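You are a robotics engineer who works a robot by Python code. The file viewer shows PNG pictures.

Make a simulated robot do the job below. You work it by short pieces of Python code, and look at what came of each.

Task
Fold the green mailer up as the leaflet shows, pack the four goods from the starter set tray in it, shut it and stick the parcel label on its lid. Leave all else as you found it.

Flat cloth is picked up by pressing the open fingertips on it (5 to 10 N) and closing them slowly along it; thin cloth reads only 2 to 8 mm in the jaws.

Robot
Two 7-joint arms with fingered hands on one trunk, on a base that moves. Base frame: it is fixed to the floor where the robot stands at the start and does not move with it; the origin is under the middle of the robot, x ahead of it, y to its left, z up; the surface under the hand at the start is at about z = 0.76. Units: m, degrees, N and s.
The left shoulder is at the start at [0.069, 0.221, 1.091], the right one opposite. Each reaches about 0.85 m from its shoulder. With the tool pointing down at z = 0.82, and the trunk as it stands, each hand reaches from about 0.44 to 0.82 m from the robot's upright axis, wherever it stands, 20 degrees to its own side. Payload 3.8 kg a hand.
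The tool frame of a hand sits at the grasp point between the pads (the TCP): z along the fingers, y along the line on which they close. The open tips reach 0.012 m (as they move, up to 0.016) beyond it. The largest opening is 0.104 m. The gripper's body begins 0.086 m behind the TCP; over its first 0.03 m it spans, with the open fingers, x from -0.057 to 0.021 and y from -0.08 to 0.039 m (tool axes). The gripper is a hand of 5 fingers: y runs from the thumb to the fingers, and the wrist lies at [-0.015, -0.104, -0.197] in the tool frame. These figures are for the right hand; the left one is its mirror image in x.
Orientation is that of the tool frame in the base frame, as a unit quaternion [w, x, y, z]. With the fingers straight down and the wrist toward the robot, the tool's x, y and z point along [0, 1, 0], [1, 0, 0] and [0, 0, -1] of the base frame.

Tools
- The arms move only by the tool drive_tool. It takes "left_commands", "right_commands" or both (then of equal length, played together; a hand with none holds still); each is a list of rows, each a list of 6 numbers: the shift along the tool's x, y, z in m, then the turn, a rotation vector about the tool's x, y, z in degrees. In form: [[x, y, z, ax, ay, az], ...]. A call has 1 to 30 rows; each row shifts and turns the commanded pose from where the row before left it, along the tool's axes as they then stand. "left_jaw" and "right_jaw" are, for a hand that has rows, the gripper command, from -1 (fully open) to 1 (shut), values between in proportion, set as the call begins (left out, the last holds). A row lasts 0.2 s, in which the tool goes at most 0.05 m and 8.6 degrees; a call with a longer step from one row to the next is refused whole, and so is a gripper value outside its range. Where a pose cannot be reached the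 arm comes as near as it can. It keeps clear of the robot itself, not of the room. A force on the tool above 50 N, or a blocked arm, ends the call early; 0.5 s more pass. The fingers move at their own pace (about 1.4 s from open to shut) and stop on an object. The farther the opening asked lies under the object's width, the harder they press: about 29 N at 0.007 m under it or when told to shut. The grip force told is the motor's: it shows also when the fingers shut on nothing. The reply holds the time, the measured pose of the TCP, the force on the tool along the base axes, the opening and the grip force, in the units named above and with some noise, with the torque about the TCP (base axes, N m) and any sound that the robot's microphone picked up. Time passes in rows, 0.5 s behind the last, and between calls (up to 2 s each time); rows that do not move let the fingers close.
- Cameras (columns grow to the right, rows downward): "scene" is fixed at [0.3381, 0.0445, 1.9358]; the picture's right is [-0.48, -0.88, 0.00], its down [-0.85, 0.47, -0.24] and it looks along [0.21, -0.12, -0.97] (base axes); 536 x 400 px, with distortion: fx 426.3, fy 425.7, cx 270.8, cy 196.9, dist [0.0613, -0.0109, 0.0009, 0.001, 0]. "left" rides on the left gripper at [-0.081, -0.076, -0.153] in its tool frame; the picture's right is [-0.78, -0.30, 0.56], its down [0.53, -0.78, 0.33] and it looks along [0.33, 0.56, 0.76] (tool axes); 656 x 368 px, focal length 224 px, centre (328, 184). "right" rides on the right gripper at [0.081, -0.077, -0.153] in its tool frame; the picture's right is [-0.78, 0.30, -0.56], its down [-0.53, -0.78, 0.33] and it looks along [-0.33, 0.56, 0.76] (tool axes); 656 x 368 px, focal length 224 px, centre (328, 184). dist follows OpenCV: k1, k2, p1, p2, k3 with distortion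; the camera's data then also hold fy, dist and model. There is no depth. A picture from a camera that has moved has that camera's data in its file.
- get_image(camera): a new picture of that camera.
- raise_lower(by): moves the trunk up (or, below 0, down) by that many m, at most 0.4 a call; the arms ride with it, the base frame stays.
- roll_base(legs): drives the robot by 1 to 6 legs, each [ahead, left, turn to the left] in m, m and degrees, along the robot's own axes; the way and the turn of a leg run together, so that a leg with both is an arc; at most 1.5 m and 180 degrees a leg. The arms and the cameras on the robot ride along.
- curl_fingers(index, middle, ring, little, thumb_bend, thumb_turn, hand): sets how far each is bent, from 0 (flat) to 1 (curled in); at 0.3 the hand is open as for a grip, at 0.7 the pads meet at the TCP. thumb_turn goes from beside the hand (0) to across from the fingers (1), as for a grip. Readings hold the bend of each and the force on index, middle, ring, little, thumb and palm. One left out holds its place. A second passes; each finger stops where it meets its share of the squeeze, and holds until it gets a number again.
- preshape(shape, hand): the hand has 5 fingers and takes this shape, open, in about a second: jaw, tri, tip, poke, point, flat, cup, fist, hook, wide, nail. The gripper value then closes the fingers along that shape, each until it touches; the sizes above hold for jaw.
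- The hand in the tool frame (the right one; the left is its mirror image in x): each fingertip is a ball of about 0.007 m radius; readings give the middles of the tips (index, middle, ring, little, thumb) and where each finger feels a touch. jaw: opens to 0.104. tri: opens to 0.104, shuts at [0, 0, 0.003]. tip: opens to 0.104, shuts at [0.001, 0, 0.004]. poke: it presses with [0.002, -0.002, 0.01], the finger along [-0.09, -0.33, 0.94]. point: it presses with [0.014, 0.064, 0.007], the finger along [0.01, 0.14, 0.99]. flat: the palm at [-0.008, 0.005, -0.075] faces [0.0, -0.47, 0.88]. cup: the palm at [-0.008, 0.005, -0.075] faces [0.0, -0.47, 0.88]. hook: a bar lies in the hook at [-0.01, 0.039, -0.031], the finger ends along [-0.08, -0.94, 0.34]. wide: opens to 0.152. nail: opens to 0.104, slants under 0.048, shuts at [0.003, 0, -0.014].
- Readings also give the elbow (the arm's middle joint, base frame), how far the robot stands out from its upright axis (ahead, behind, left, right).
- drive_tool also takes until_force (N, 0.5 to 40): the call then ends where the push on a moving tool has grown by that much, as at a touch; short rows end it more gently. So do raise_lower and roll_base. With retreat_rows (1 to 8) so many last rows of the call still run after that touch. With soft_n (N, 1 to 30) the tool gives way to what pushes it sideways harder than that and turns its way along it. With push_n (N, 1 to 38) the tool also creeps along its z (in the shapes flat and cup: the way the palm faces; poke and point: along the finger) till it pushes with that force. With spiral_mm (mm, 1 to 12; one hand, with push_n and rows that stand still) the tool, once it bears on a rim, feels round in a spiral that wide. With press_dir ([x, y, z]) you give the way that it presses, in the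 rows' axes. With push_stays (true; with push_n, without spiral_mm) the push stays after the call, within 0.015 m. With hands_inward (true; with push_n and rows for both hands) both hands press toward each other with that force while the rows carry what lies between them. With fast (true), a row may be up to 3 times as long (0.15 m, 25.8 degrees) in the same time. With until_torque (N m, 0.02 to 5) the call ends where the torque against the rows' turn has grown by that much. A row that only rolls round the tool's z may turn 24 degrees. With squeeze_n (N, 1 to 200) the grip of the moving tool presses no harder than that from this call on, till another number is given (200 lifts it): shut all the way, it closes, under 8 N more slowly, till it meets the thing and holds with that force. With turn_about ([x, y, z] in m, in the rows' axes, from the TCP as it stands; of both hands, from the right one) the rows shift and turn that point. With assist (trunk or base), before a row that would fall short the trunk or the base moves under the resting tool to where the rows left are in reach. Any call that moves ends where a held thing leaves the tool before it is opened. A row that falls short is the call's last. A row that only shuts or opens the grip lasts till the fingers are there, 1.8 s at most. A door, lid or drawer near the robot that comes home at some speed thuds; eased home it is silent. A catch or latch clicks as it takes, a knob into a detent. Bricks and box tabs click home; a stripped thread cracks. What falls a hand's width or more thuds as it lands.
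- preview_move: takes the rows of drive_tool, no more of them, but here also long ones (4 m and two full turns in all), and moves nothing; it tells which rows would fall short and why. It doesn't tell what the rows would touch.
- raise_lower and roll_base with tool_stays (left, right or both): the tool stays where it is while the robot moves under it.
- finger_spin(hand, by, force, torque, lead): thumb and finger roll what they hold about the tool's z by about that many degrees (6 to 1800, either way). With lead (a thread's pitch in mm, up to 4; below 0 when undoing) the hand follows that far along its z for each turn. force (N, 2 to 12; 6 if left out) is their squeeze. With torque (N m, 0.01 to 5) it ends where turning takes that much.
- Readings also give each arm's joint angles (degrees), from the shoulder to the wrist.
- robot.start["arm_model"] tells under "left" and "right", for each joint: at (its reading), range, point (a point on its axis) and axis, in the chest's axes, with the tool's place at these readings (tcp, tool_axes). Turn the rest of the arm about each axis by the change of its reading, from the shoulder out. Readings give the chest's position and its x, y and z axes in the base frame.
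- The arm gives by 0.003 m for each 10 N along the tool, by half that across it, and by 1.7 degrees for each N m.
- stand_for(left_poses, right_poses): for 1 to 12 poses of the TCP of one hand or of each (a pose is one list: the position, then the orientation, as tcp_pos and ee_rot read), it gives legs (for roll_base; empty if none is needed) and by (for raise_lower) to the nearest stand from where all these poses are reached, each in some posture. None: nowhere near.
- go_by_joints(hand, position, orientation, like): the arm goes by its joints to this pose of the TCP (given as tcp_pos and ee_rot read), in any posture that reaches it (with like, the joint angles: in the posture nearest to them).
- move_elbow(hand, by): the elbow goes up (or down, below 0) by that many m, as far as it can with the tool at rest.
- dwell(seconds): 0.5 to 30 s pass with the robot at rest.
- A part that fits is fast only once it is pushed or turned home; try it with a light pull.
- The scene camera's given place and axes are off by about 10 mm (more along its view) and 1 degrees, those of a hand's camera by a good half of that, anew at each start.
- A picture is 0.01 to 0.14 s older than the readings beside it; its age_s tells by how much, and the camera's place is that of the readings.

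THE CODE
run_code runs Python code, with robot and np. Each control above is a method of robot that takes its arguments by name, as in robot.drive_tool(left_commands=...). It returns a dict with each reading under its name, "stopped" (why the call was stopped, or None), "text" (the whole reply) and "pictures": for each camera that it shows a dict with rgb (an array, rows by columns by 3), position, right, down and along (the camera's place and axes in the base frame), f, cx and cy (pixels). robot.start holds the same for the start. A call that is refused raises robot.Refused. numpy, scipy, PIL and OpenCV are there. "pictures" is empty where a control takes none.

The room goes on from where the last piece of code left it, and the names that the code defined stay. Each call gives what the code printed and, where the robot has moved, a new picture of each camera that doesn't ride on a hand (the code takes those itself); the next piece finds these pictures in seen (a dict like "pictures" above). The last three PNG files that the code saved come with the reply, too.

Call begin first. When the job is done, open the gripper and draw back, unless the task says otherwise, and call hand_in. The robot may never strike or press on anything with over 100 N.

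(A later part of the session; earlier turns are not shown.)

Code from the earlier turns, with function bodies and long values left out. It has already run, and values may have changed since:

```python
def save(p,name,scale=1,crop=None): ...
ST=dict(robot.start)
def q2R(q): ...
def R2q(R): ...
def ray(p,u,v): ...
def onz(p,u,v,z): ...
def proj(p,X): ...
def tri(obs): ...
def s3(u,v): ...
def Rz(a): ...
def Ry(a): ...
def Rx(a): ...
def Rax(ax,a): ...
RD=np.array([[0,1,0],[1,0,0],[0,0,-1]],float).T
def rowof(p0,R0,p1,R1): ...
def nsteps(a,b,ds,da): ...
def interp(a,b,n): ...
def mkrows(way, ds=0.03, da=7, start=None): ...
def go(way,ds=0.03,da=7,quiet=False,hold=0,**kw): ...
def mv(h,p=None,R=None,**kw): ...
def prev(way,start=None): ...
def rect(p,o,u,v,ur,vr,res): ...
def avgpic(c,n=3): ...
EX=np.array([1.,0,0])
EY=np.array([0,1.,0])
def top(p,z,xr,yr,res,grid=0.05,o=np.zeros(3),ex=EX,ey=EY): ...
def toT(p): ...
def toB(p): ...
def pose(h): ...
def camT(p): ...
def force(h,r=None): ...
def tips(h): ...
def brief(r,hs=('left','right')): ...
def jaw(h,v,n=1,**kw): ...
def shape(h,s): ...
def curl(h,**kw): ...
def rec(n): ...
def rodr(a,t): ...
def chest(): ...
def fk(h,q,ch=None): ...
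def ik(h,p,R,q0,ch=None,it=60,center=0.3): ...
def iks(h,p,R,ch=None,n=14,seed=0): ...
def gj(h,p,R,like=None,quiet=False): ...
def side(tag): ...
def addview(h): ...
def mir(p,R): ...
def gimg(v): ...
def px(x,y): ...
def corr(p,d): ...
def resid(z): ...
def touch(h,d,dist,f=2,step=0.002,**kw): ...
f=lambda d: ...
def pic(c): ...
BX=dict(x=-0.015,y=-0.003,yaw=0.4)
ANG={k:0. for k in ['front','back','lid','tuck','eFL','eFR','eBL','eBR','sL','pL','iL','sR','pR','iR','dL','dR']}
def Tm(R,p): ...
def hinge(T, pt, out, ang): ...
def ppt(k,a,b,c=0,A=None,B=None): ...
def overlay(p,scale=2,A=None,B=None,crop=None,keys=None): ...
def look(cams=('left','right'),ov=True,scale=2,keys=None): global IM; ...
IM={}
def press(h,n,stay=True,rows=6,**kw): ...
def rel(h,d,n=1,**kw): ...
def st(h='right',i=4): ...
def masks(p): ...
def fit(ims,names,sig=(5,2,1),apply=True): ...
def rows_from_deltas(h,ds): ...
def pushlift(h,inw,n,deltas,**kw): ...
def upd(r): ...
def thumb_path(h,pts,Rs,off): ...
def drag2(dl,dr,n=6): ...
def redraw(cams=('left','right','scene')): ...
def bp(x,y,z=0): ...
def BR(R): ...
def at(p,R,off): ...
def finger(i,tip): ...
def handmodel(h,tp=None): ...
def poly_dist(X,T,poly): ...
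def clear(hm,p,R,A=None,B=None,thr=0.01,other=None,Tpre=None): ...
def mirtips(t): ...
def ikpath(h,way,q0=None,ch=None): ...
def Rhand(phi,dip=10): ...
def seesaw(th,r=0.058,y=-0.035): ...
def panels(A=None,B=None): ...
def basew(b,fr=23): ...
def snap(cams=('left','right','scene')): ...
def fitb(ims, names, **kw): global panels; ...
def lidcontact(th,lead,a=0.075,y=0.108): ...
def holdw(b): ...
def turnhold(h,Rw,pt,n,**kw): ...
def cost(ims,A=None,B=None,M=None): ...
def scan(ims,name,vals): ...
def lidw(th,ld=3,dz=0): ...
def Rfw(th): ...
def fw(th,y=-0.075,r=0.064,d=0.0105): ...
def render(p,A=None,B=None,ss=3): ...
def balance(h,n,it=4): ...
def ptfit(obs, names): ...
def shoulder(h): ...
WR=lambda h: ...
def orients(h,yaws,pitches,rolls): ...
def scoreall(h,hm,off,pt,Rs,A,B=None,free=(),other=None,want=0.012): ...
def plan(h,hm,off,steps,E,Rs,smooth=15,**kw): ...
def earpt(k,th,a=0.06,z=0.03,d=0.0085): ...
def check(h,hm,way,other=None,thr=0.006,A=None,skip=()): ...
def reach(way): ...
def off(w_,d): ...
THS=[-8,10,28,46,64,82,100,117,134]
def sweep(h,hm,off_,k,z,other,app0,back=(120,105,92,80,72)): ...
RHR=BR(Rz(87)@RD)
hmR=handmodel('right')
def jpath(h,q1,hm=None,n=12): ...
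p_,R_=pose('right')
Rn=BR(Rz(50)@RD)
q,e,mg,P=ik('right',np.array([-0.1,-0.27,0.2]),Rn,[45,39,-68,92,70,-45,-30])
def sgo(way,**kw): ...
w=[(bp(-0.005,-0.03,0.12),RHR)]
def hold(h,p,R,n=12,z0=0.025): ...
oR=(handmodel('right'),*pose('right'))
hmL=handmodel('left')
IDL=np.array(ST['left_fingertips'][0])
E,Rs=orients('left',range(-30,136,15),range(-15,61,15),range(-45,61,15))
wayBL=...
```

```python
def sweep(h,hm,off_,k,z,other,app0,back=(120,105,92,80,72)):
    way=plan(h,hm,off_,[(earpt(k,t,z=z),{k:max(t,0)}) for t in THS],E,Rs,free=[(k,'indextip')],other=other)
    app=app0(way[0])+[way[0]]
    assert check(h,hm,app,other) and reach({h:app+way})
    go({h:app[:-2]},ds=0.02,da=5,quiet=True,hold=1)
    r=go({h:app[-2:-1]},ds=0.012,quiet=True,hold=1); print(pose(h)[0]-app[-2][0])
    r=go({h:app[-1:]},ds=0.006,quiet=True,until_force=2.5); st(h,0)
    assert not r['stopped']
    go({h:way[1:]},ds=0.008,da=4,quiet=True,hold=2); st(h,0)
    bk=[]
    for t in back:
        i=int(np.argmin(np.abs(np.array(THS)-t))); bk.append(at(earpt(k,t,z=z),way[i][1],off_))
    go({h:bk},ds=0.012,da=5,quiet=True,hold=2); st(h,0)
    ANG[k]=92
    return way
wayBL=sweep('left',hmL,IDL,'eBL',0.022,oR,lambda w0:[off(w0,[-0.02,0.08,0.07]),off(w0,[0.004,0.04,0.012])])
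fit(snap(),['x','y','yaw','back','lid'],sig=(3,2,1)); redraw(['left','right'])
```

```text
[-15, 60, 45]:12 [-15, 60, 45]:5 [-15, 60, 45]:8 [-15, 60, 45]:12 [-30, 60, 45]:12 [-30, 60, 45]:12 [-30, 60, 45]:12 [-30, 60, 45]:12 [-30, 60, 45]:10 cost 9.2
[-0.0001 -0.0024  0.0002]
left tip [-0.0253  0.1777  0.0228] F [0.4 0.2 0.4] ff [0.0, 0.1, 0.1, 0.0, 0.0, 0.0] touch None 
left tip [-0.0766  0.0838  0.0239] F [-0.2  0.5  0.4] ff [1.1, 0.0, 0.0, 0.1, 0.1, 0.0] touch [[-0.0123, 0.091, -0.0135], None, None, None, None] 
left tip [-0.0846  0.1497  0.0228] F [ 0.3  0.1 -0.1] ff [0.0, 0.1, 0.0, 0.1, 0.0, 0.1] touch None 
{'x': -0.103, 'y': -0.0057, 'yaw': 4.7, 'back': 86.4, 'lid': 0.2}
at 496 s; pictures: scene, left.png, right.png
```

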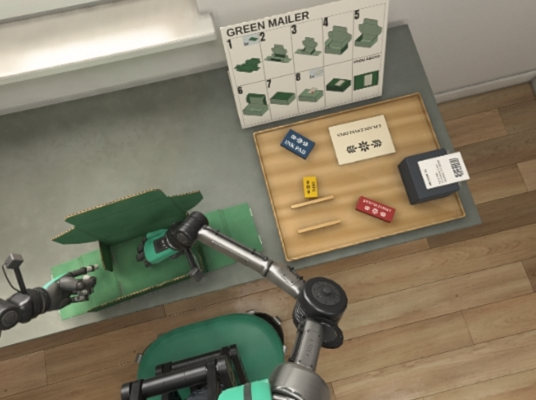

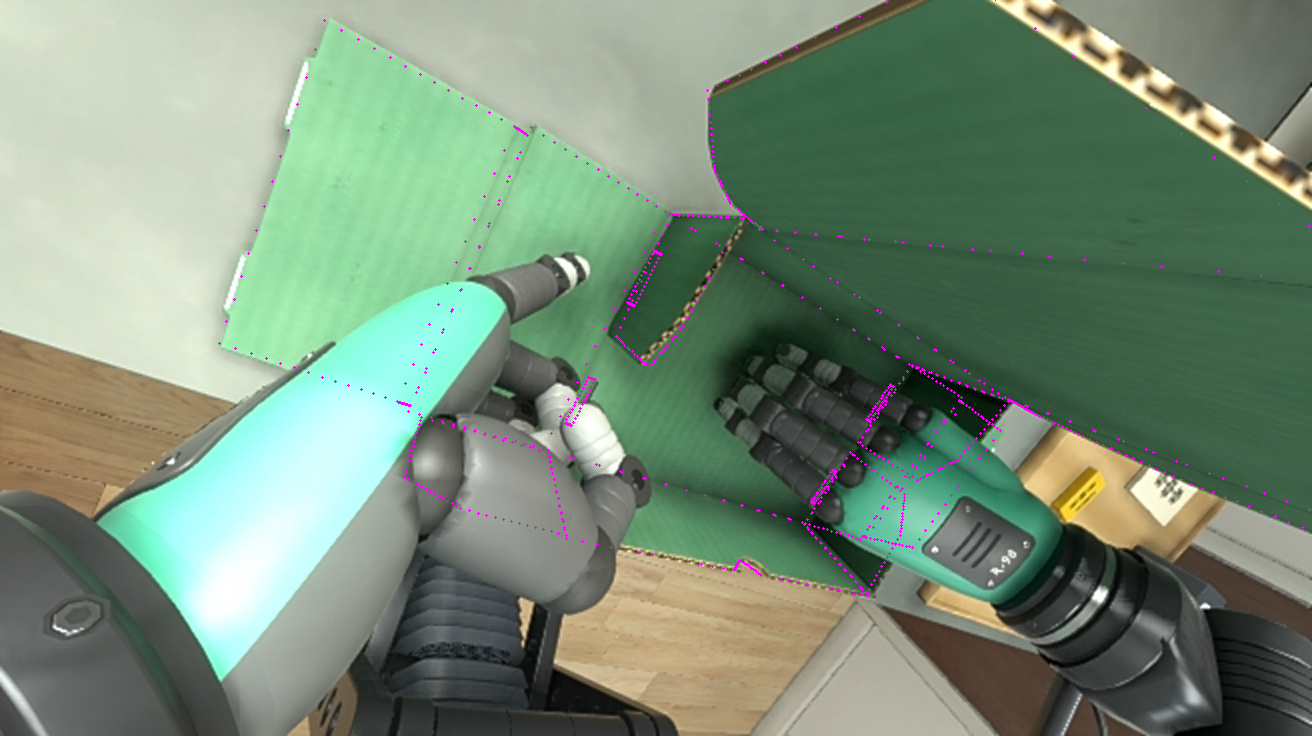

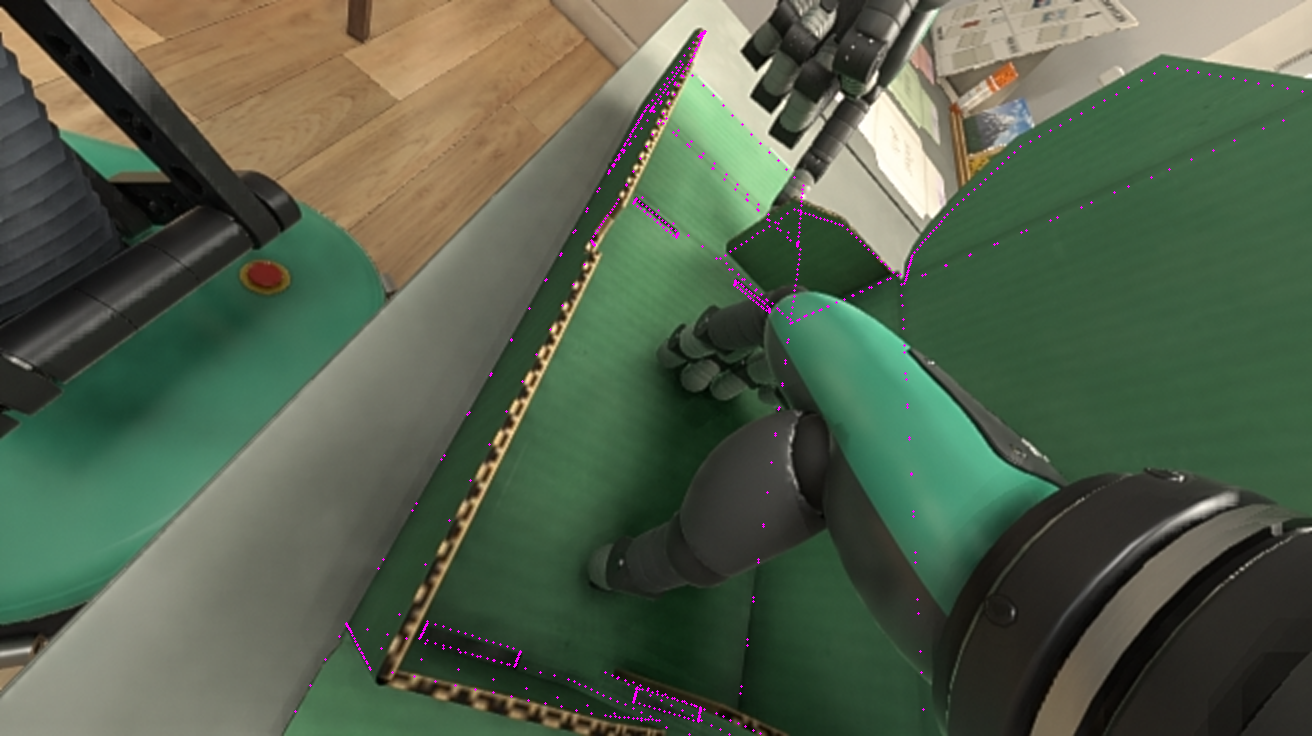

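```python
ANG['eBL']=91
p_,R_=pose('left'); print(ST['left_joint angles'])
wayFL=plan('left',hmL,IDL,[(earpt('eFL',t,z=0.025),{'eFL':max(t,0)}) for t in THS],E,Rs,free=[('eFL','indextip')],other=oR)
for o in ikpath('left',wayFL): print(o)
E,Rs=orients('left',range(-30,136,15),range(30,61,15),range(-45,46,15))
wayFL=plan('left',hmL,IDL,[(earpt('eFL',t,z=0.025),{'eFL':max(t,0)}) for t in THS],E,Rs,free=[('eFL','indextip')],other=oR)
for o in ikpath('left',wayFL): print(o)
```

```text
[4.5, 44.2, -20.5, 114.1, 66.9, -68.0, 97.3]
[-15, 0, 45]:18 [-15, 0, 45]:9 [-15, 0, 45]:10 [-15, 15, 45]:12 [-15, 15, 45]:12 [-15, 15, 45]:11 [0, 15, 45]:10 [15, 15, 45]:10 [30, 15, 45]:10 cost 6.6
([-54, 31, -10, 128, -17, -11, 87], np.float64(0.0), 12, [-0.69, 0.37, 0.3])
([-51, 33, -10, 128, -14, -13, 87], np.float64(0.0), 15, [-0.68, 0.38, 0.29])
([-46, 35, -12, 127, -12, -15, 87], np.float64(0.0), 17, [-0.66, 0.38, 0.28])
([-33, 52, -18, 131, 9, -31, 95], np.float64(0.0), 13, [-0.58, 0.44, 0.3])
([-28, 50, -22, 130, 10, -34, 94], np.float64(0.0), 14, [-0.57, 0.44, 0.28])
([-23, 47, -25, 129, 9, -37, 93], np.float64(0.0), 15, [-0.56, 0.42, 0.26])
([-8, 61, -37, 125, 31, -28, 80], np.float64(0.0), 19, [-0.5, 0.46, 0.3])
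([13, 67, -55, 119, 63, -24, 49], np.float64(0.0), 25, [-0.45, 0.48, 0.33])
([20, 64, -56, 112, 89, -34, 16], np.float64(0.0), 32, [-0.43, 0.47, 0.32])
[0, 30, 45]:7 [0, 30, 45]:1 [-15, 30, 45]:7 [-15, 30, 45]:9 [-15, 30, 45]:11 [-15, 30, 45]:12 [0, 30, 45]:12 [15, 30, 45]:10 [30, 30, 45]:9 cost 19.0
([-39, 79, -10, 133, 58, -24, 71], np.float64(0.0), 11, [-0.51, 0.5, 0.4])
([-17, 83, -30, 131, 61, -22, 73], np.float64(0.0), 13, [-0.49, 0.51, 0.41])
([-22, 73, -26, 134, 31, -31, 105], np.float64(0.0), 10, [-0.51, 0.49, 0.36])
([-16, 69, -29, 132, 35, -35, 101], np.float64(0.0), 12, [-0.51, 0.49, 0.34])
([-12, 63, -30, 130, 36, -39, 97], np.float64(0.0), 14, [-0.51, 0.47, 0.32])
([-10, 58, -30, 129, 36, -44, 95], np.float64(0.0), 15, [-0.51, 0.46, 0.29])
([4, 62, -39, 124, 57, -42, 72], np.float64(0.0), 20, [-0.47, 0.47, 0.31])
([13, 60, -44, 117, 74, -48, 49], np.float64(0.0), 27, [-0.44, 0.46, 0.31])
([21, 56, -47, 110, 83, -58, 31], np.float64(0.0), 34, [-0.42, 0.45, 0.29])
at 496 s; pictures: none, as the robot has not moved
```

```python
E,Rs=orients('left',range(-15,136,15),[15],[45])
wayFL=sweep('left',hmL,IDL,'eFL',0.025,oR,lambda w0:[(p_+[0,0.08,0.03],R_),off(w0,[0.0,0.07,0.04]),off(w0,[-0.006,0.035,0.01])])
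fit(snap(),['x','y','yaw','back','lid'],sig=(3,2,1)); redraw(['left','right']); print(ST['left_joint angles'])
```

```text
[0, 15, 45]:10 [-15, 15, 45]:6 [-15, 15, 45]:9 [-15, 15, 45]:11 [-15, 15, 45]:12 [-15, 15, 45]:12 [0, 15, 45]:11 [15, 15, 45]:10 [30, 15, 45]:10 cost 9.8
[ 0.0016 -0.0032  0.0012]
left p [-0.2954  0.1575  0.0363] F [0.3 0.9 0.6] w 0.0811 g 1.3 ff [1.7, 0.1, 0.1, 0.0, 0.1, 0.0] j [-50, 27, 9, 132, 60, -44, 18]
STOPPED: stopped in row 6 (left hand): the force on the tool changed by as much as was asked; the commanded pose now lies on the row's line, as far along as the tool got
stopped in row 6 (left hand): the force on the tool changed by as much as was asked; the commanded pose now lies on the row's line, as far along as the tool got
left tip [-0.2037  0.1737  0.0308] F [0.3 0.9 0.6] ff [1.7, 0.1, 0.1, 0.0, 0.1, 0.0] touch [[-0.0098, 0.1003, -0.0203], None, None, None, None] stopped in row 6 (left hand): the force on the tool changed by as much as was asked; the commanded pose now lies on the row's line, as far along as the tool got
Traceback (most recent call last):
  File "code76", line 3, in <module>
    wayFL=sweep('left',hmL,IDL,'eFL',0.025,oR,lambda w0:[(p_+[0,0.08,0.03],R_),off(w0,[0.0,0.07,0.04]),off(w0,[-0.006,0.035,0.01])])
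  File "code74", line 9, in sweep
    assert not r['stopped']
           ^^^^^^^^^^^^^^^^
AssertionError
at 503 s; pictures: scene
```

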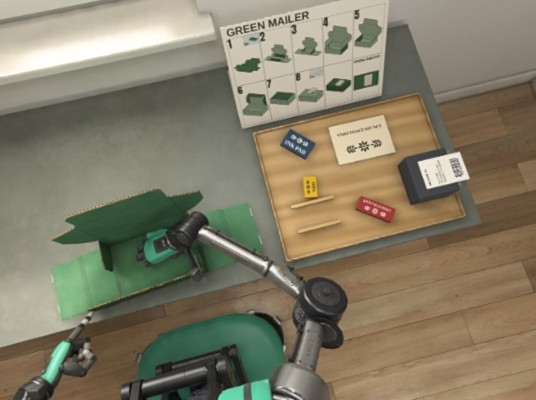

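```python
print(ST['left_bend'],ST['left_fingertips'][0],IDL, earpt('eFL',-8,z=0.025), earpt('eFL',0,a=0.072,z=0.025,d=0))
print(pose('left')[0]+pose('left')[1]@np.array(ST['left_touch'][0]), pose('left')[0]+pose('left')[1]@IDL)
snap(); redraw(['left','right'])
```

```text
[0.02, 0.93, 0.95, 0.96, 1.0, 1.0] [-0.0071, 0.0911, -0.0189] [-0.0088  0.0822 -0.0108] [-0.2106  0.1591  0.0267] [-0.195   0.1742  0.0267]
[-0.194   0.1736  0.0313] [-0.2129  0.166   0.0287]
at 503 s; pictures: left.png, right.png
```

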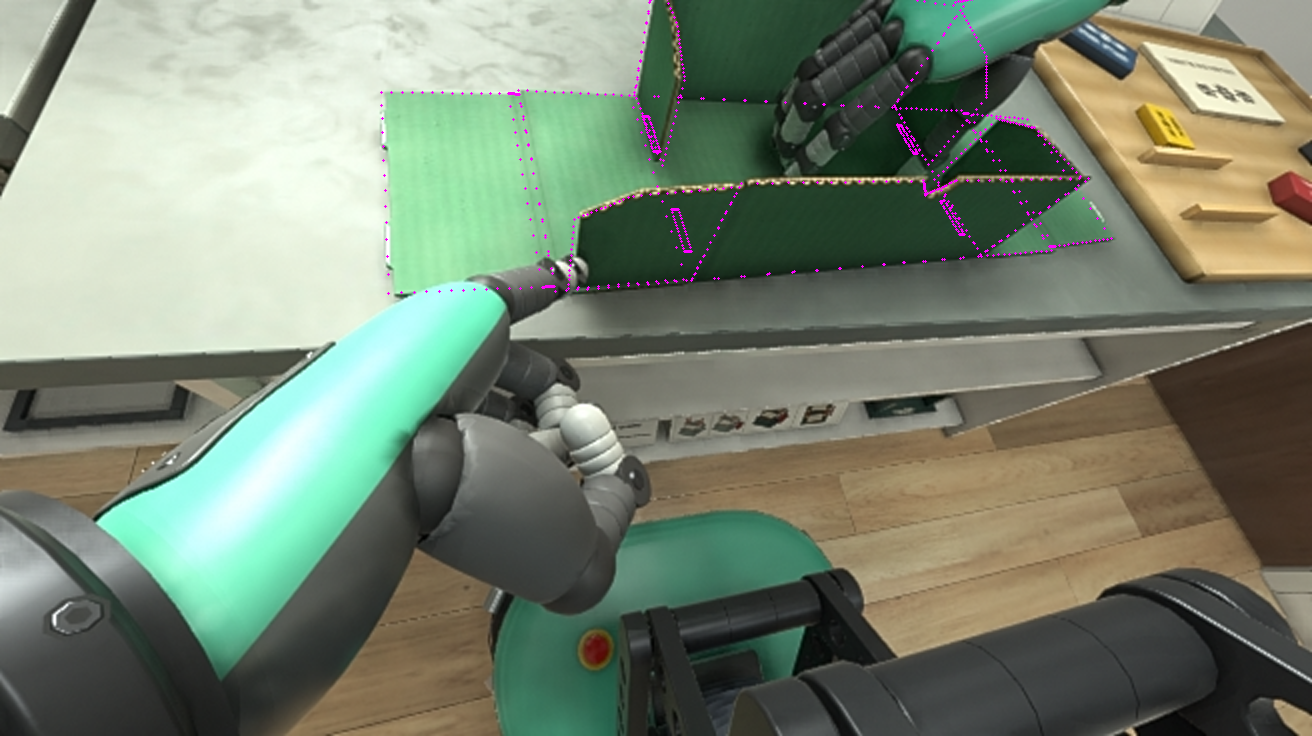

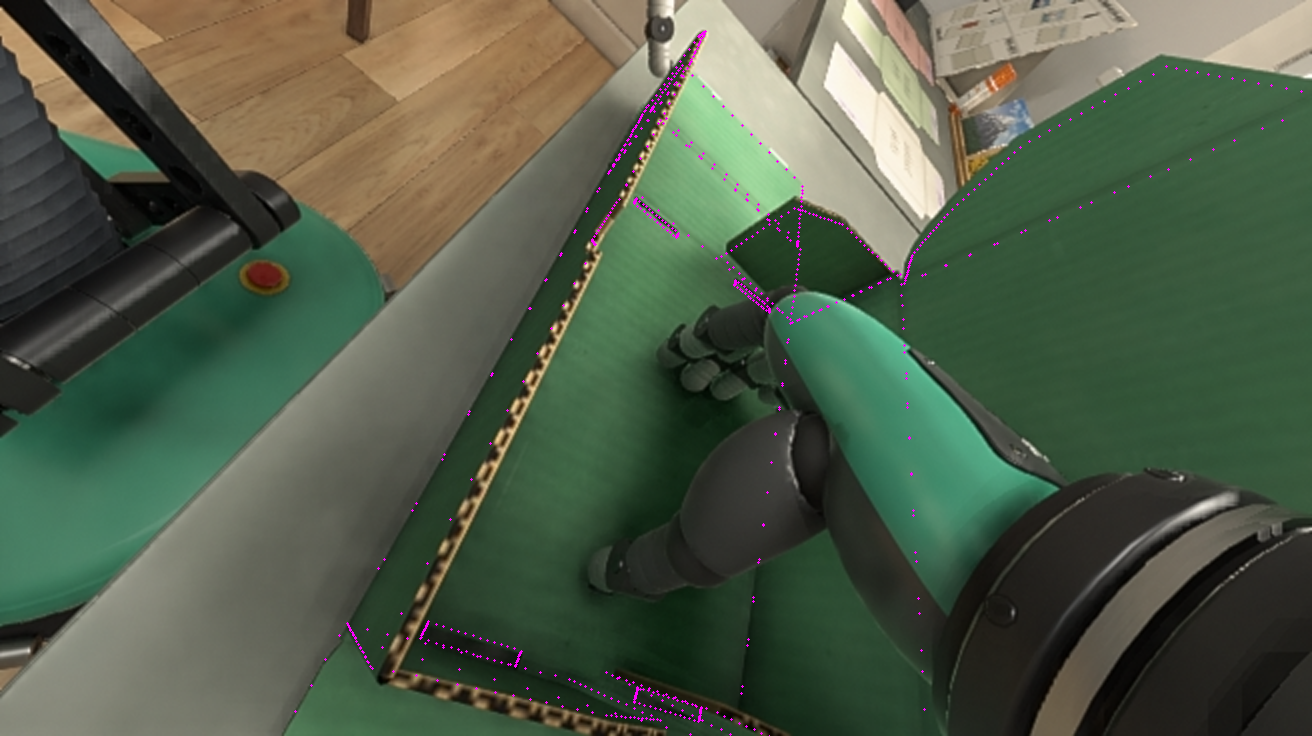

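```python
rel('left',[-0.02,0.015,0],4); upd(robot.dwell(seconds=1)); print(ST['left_bend'],ST['left_fingertips'][0])
IDL=np.array(ST['left_fingertips'][0]); hmL=handmodel('left')
THS=[-14,10,28,46,64,82,100,117,134]
wayFL=sweep('left',hmL,IDL,'eFL',0.025,oR,lambda w0:[off(w0,[-0.004,0.035,0.01]),off(w0,[-0.004,0.025,0.005])])
print(ST['left_bend'],ST['left_fingertips'][0])
fit(snap(),['x','y','yaw','back','lid'],sig=(3,2,1)); redraw(['left','right']); print(ST['left_joint angles'])
```

```text
[0.04, 0.93, 0.95, 0.96, 1.0, 1.0] [-0.0066, 0.0909, -0.0193]
[0, 15, 45]:18 [0, 15, 45]:5 [0, 15, 45]:8 [0, 15, 45]:10 [0, 15, 45]:12 [0, 15, 45]:11 [15, 15, 45]:11 [30, 15, 45]:10 [30, 15, 45]:8 cost 9.3
[0.0009 0.0005 0.0013]
left tip [-0.2145  0.1569  0.0274] F [0.3 0.1 0.3] ff [0.0, 0.0, 0.0, 0.0, 0.0, 0.1] touch None 
left tip [-0.1292  0.0786  0.0254] F [1.4 0.3 0.2] ff [0.8, 0.0, 0.0, 0.0, 0.1, 0.1] touch [[-0.004, 0.096, -0.0212], None, None, None, None] 
left tip [-0.1342  0.1449  0.0249] F [-0.2 -0.   0.6] ff [0.1, 0.0, 0.1, 0.0, 0.1, 0.0] touch None 
[0.0, 0.93, 0.95, 0.96, 1.0, 1.0] [0.0017, 0.096, -0.0256]
{'x': -0.1036, 'y': -0.0062, 'yaw': 5.0, 'back': 89.1, 'lid': -2.0}
[-32.4, 24.8, -1.8, 126.2, 48.2, -50.0, 29.3]
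at 517 s; pictures: scene, left.png, right.png
```

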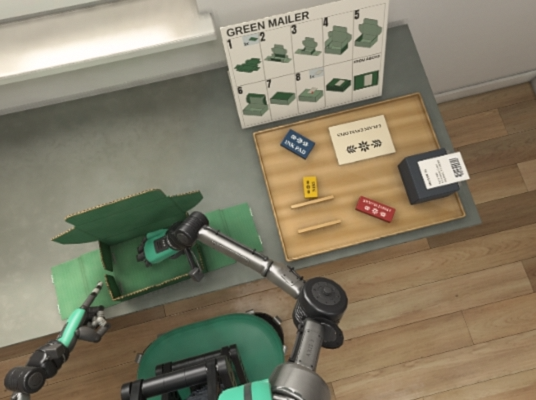

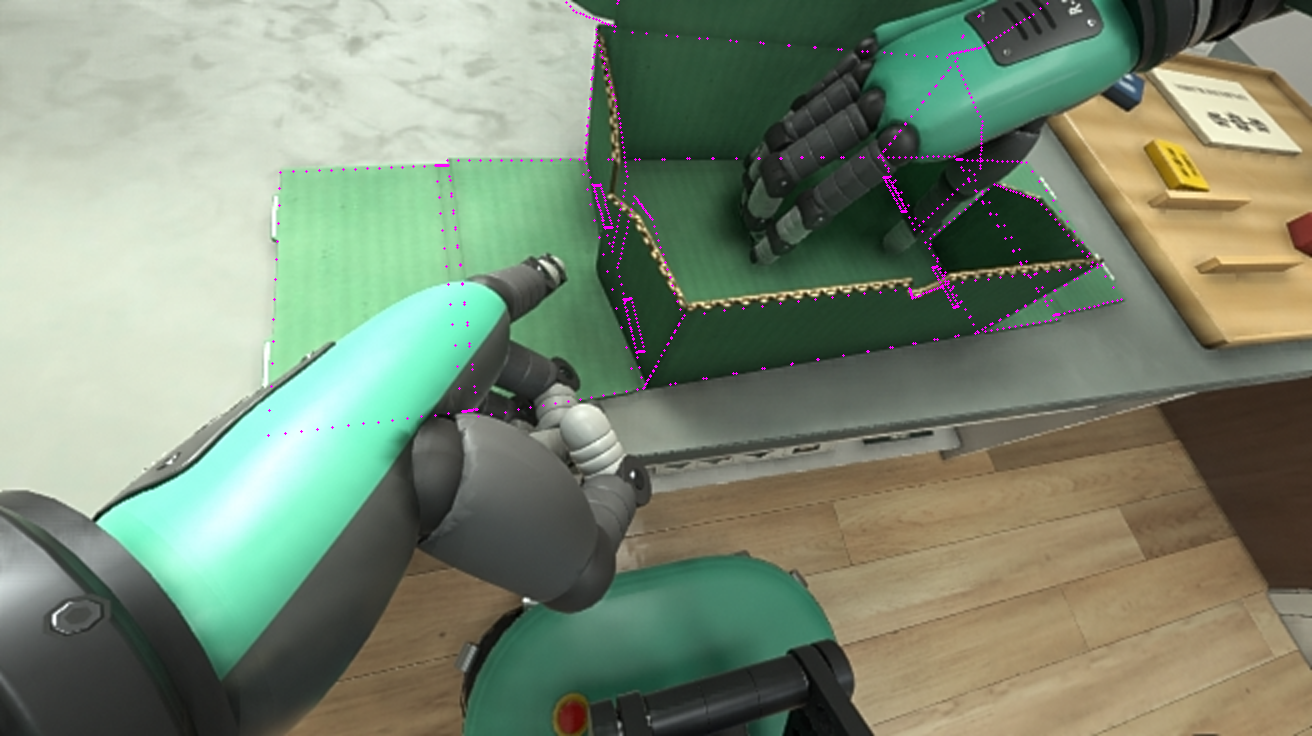

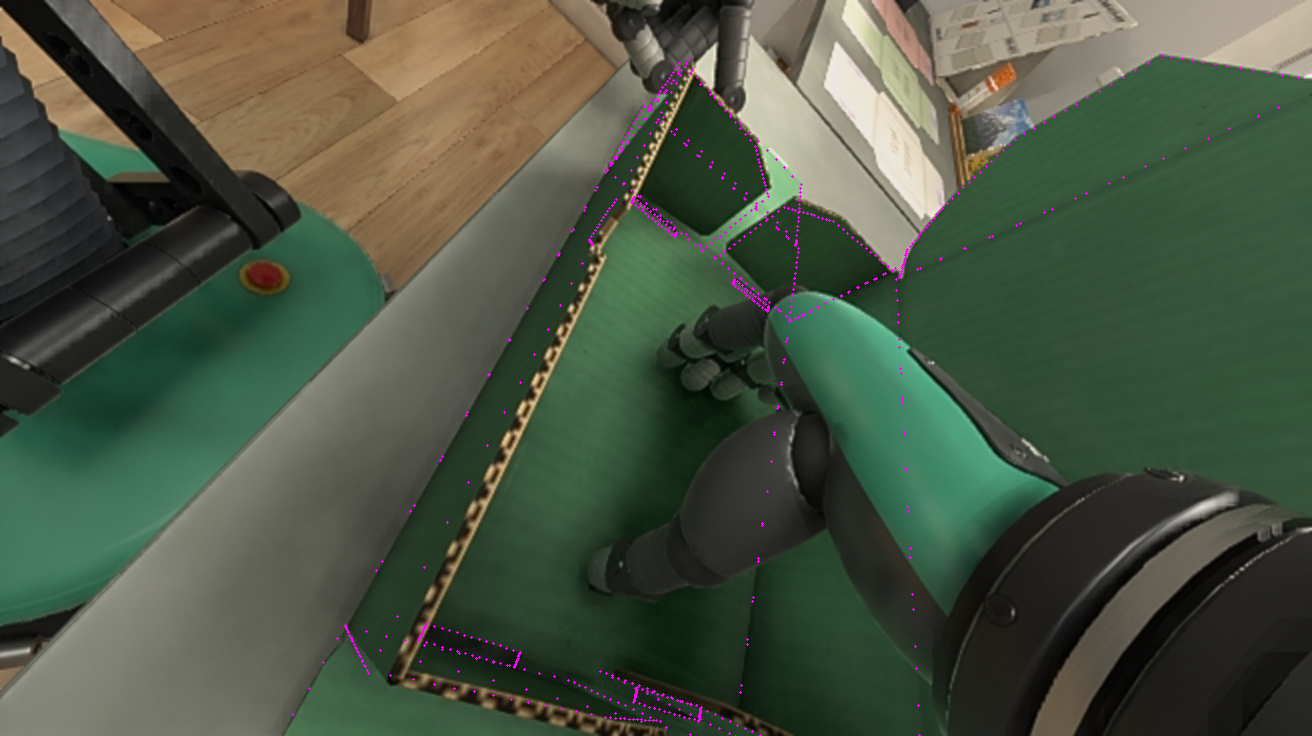

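```python
def earang(k,tip,z=0.025):
    ths=np.arange(60,150,0.5); d=[]
    for t in ths:
        T=panels({k:t})[k][0]; d.append(abs(((tip-T[:3,3])@T[:3,2])+0.0085))
    return ths[int(np.argmin(d))]
ANG['front']=91.5
IDL=np.array(ST['left_fingertips'][0])
R_=wayFL[-1][1]
go({'left':[at(earpt('eFL',t,z=0.025),R_,IDL) for t in (75,90,105,120,130)]},ds=0.008,da=4,quiet=True,hold=2); st('left',0); print(earang('eFL',tips('left')[0]))
for t in (134,137,140):
    if earang('eFL',tips('left')[0])>=133 or ST['left_finger forces'][0]>2.5: break
    go({'left':[at(earpt('eFL',t,z=0.025),R_,np.array(ST['left_fingertips'][0]))]},ds=0.004,quiet=True,hold=2); st('left',0); print(earang('eFL',tips('left')[0]))
IDL=np.array(ST['left_fingertips'][0])
go({'left':[at(earpt('eFL',t,z=0.025),R_,IDL) for t in (120,105,90,75)]},ds=0.012,da=4,quiet=True,hold=2)
ANG['eFL']=92; snap(); redraw(['left','right'])
```

```text
left tip [-0.132   0.079   0.0241] F [0.5 2.8 0. ] ff [0.6, 2.3, 0.1, 0.0, 0.0, 0.0] touch [[0.0008, 0.0969, -0.0239], [0.0046, 0.036, -0.0256], None, None, None] 
124.0
left tip [-0.1358  0.0706  0.0259] F [-0.2  6.8  0. ] ff [0.5, 5.5, 0.0, 0.0, 0.1, 0.1] touch [[0.0012, 0.0982, -0.0244], [0.0063, 0.0356, -0.0265], None, None, None] 
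132.5
left tip [-0.1319  0.0704  0.0305] F [-0.3  5.5  0.4] ff [0.3, 5.7, 0.1, 0.1, 0.1, 0.0] touch [[-0.0004, 0.1029, -0.0334], [0.0069, 0.0358, -0.0271], None, None, None] 
131.0
left tip [-0.1392  0.0666  0.0301] F [ 0.1  0.4 -0.5] ff [0.7, 0.7, 0.0, 0.1, 0.1, 0.0] touch [[-0.0004, 0.1016, -0.041], [0.0069, 0.04, -0.0362], None, None, None] 
137.5
at 528 s; pictures: scene, left.png, right.png
```

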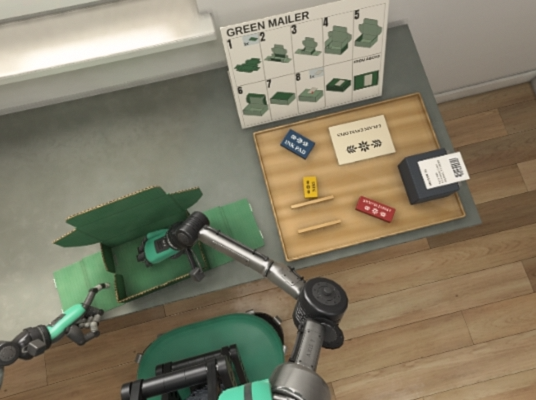

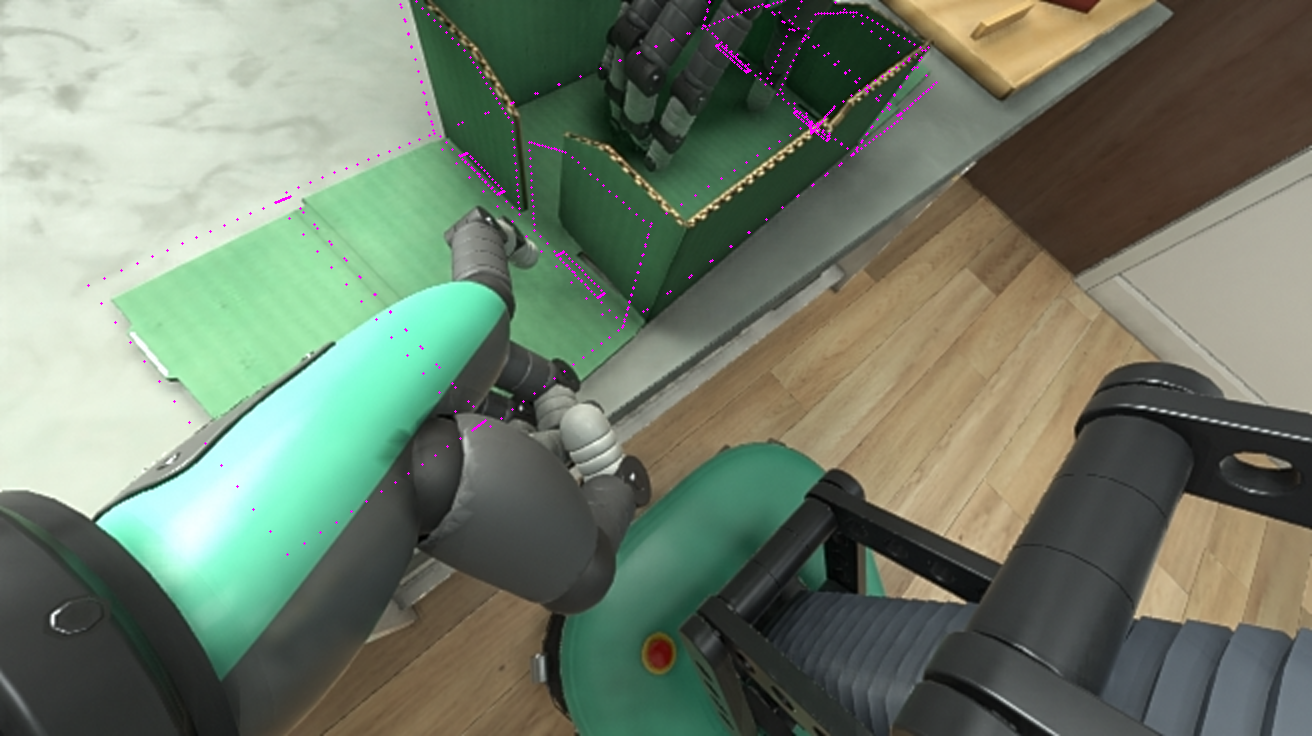

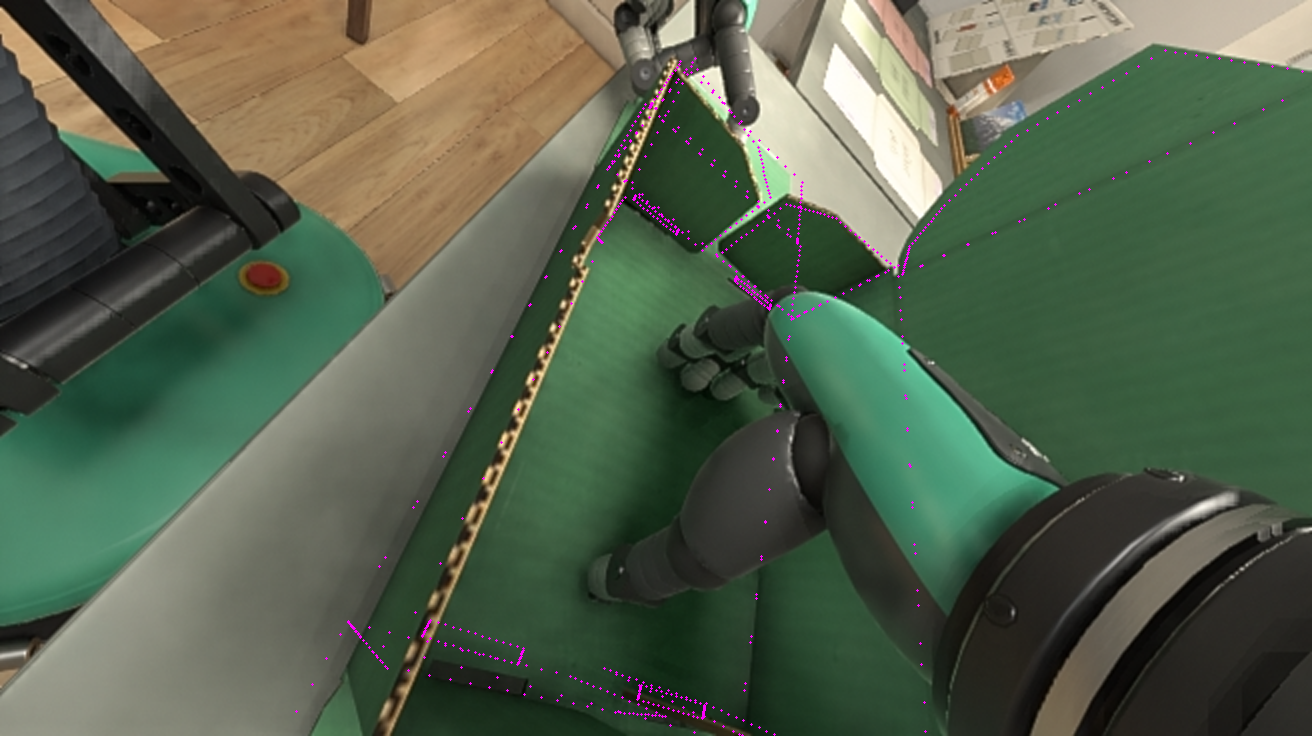

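```python
p_,R_=pose('left')
sgo({'left':[(p_+[-0.01,0.05,0.03],None),(p_+[0.03,0.08,0.12],None)]},ds=0.015,quiet=True)
shape('left','jaw'); jaw('left',0)
p_,R_=pose('right')
go({'right':[(p_+[0,0,0.015],None)]},ds=0.004,quiet=True)
sgo({'right':[(p_+[0,0,0.10],None)]},ds=0.015,quiet=True)
wL=(np.array([-0.13,0.17,0.15]),Rz(-35)@Ry(15)@RD); wR=(np.array([-0.1,-0.18,0.15]),Rz(45)@Ry(15)@RD)
print(check('left',handmodel('left'),[wL]),check('right',handmodel('right'),[wR]))
sgo({'left':[wL],'right':[wR]},ds=0.02,da=5)
BX['yaw']=8; ims=snap()
fit(ims,['x','y','yaw','back','lid'],sig=(6,3,2,1)); redraw()
```

```text
True True
left p [-0.1296  0.1683  0.1496] F [ 0.4 -0.4 -0.5] w 0.0517 g 0.1 ff [0.0, 0.1, 0.0, 0.1, 0.1, 0.0] j [25, 48, -30, 124, 52, -87, 12]
right p [-0.1002 -0.179   0.1497] F [-0.9  0.2  0.2] w 0.0899 g 0.2 ff [0.0, 0.1, 0.0, 0.1, 0.0, 0.0] j [48, 58, -54, 117, 66, -73, 5]
{'x': -0.1042, 'y': -0.0127, 'yaw': 8.0, 'back': 88.5, 'lid': -3.3}
at 540 s; pictures: scene, left.png, right.png, scene.png
```

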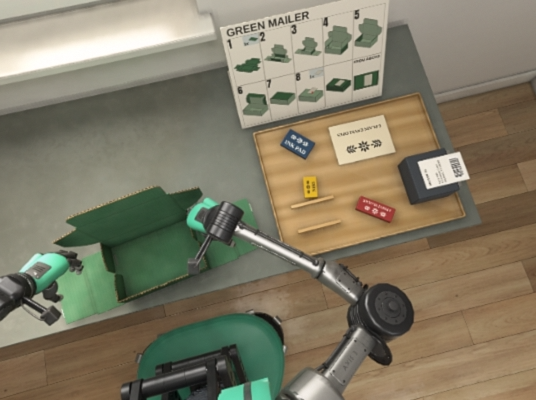

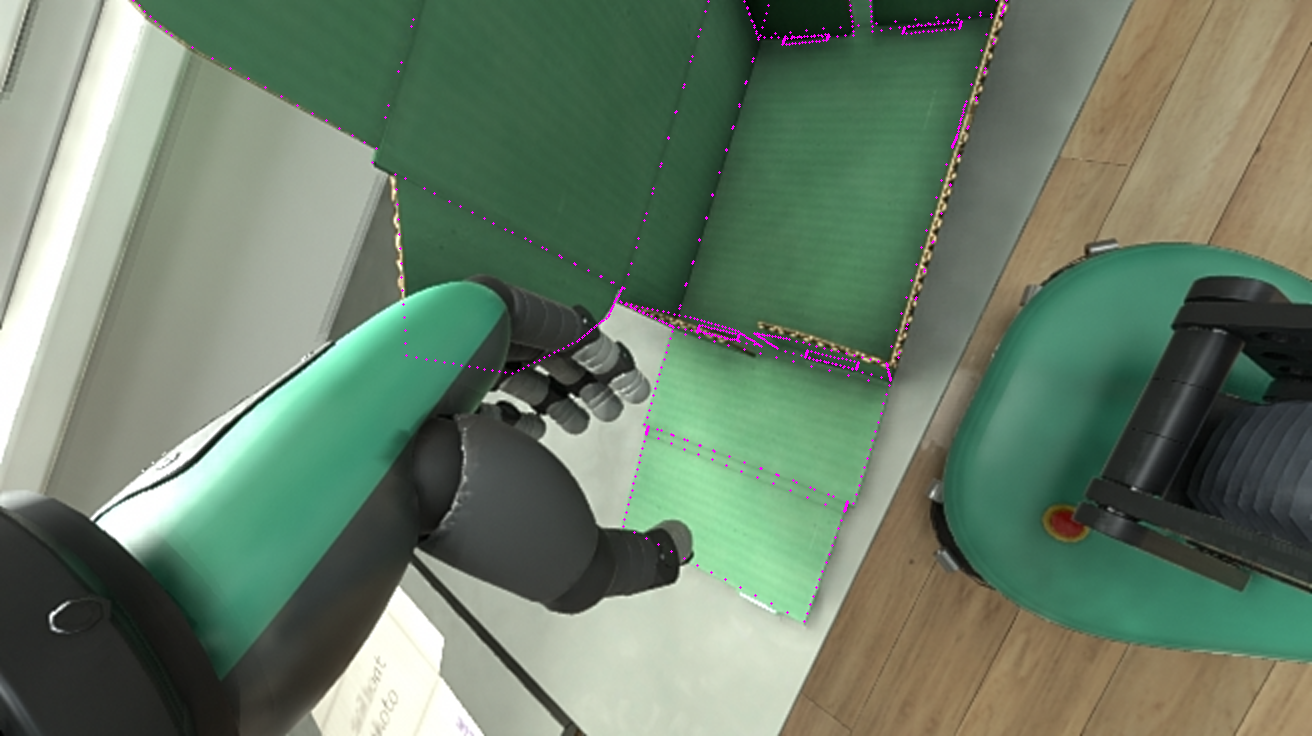

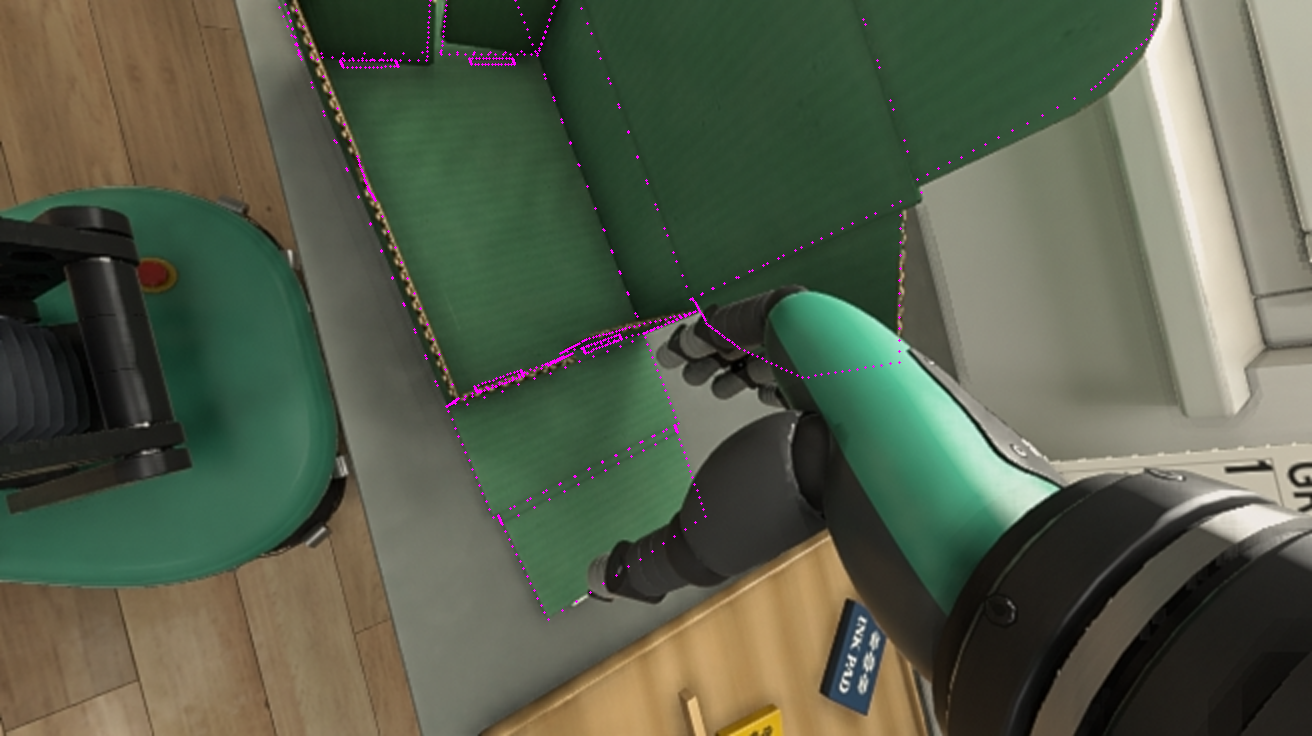

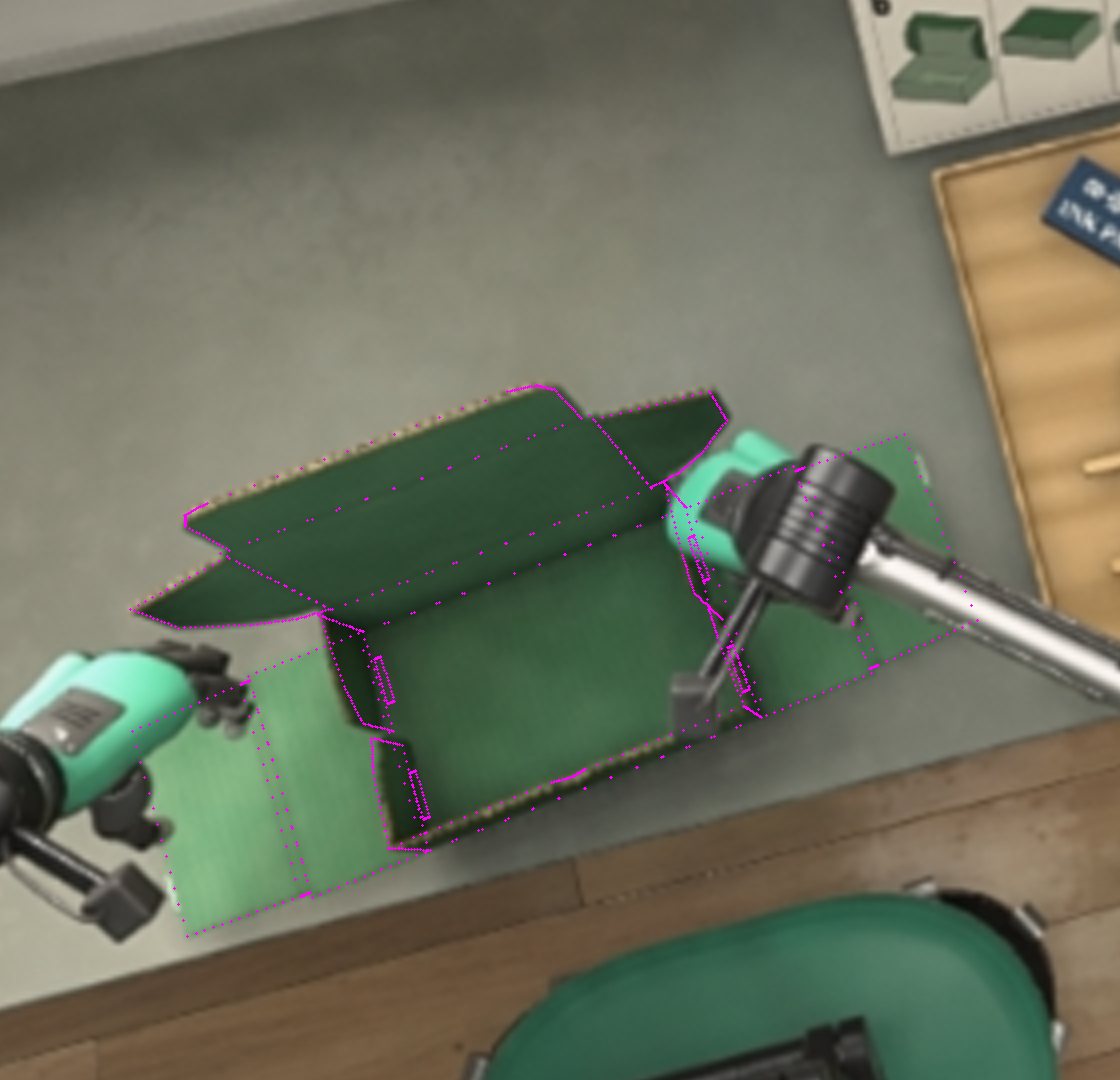

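```python
def btop(p,z,xr=(-0.1,0.1),yr=(-0.14,0.14),res=0.0003,grid=0.01):
    return top(p,z,xr,yr,res,grid,o=np.array([BX['x'],BX['y'],0]),ex=BR(EX),ey=BR(EY))
a=np.hstack([btop(IM['left'],0.058,yr=(0.07,0.16),res=0.00022),btop(IM['right'],0.058,yr=(-0.16,-0.07),res=0.00022),btop(IM['left'],0.076,yr=(0.07,0.16),res=0.00022),btop(IM['right'],0.076,yr=(-0.16,-0.07),res=0.00022)])
save(a,'a.png')
```

```text
at 540 s; pictures: a.png
```

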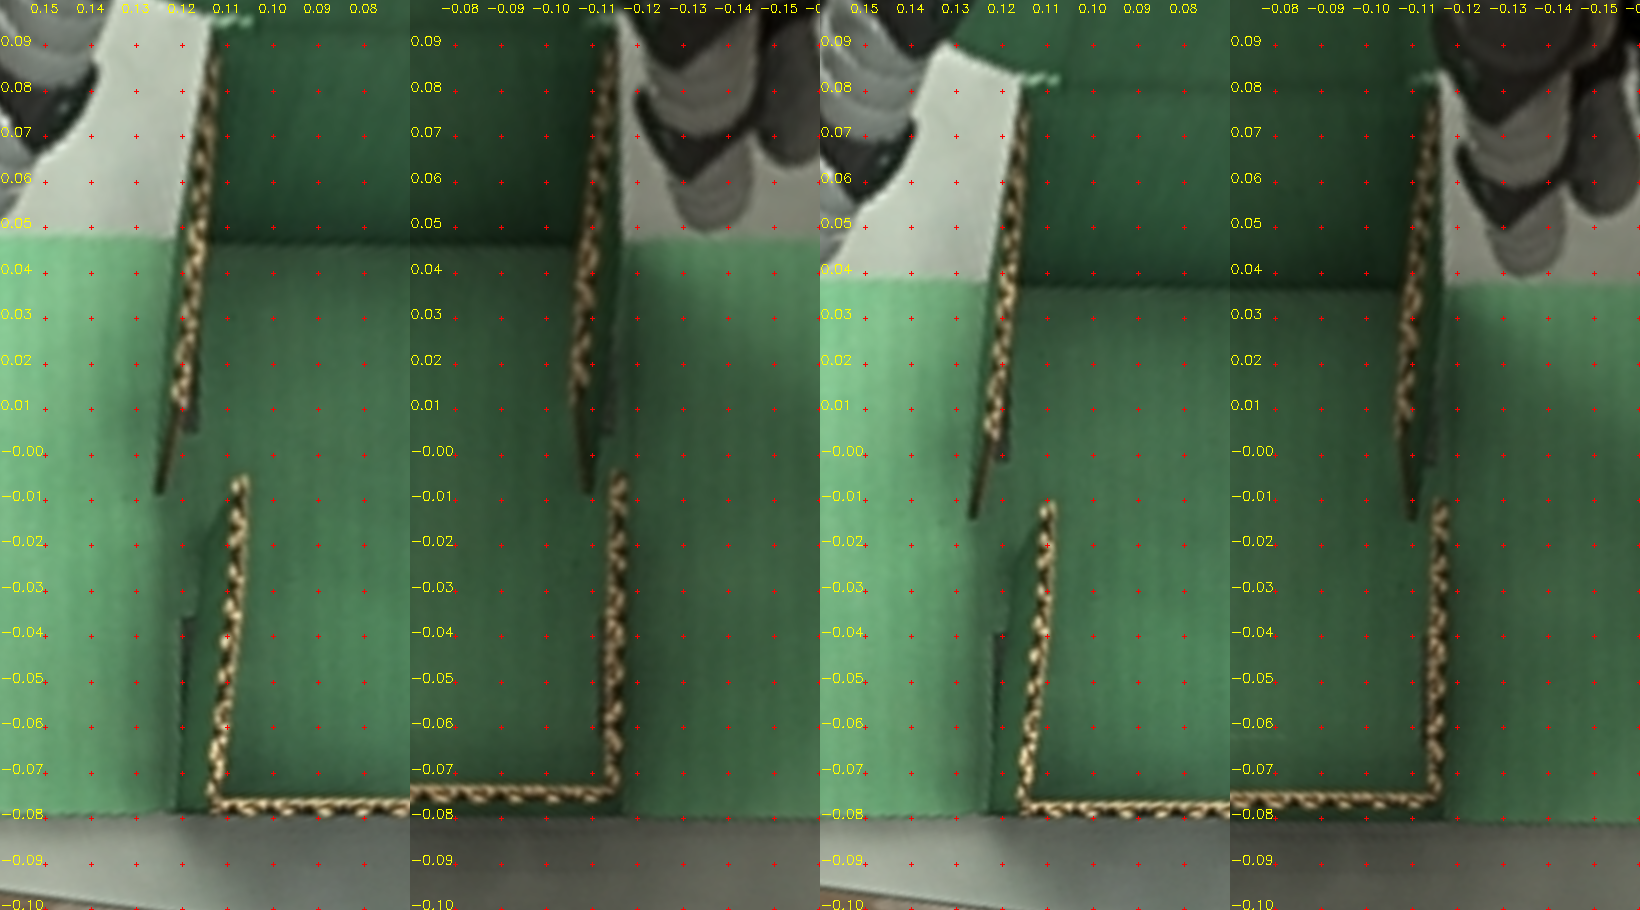

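```python
import inspect
ANG.update(eBL=84,eFL=94,eBR=96,eFR=89)
snap()
redraw()
```

```text
at 540 s; pictures: left.png, right.png, scene.png
```

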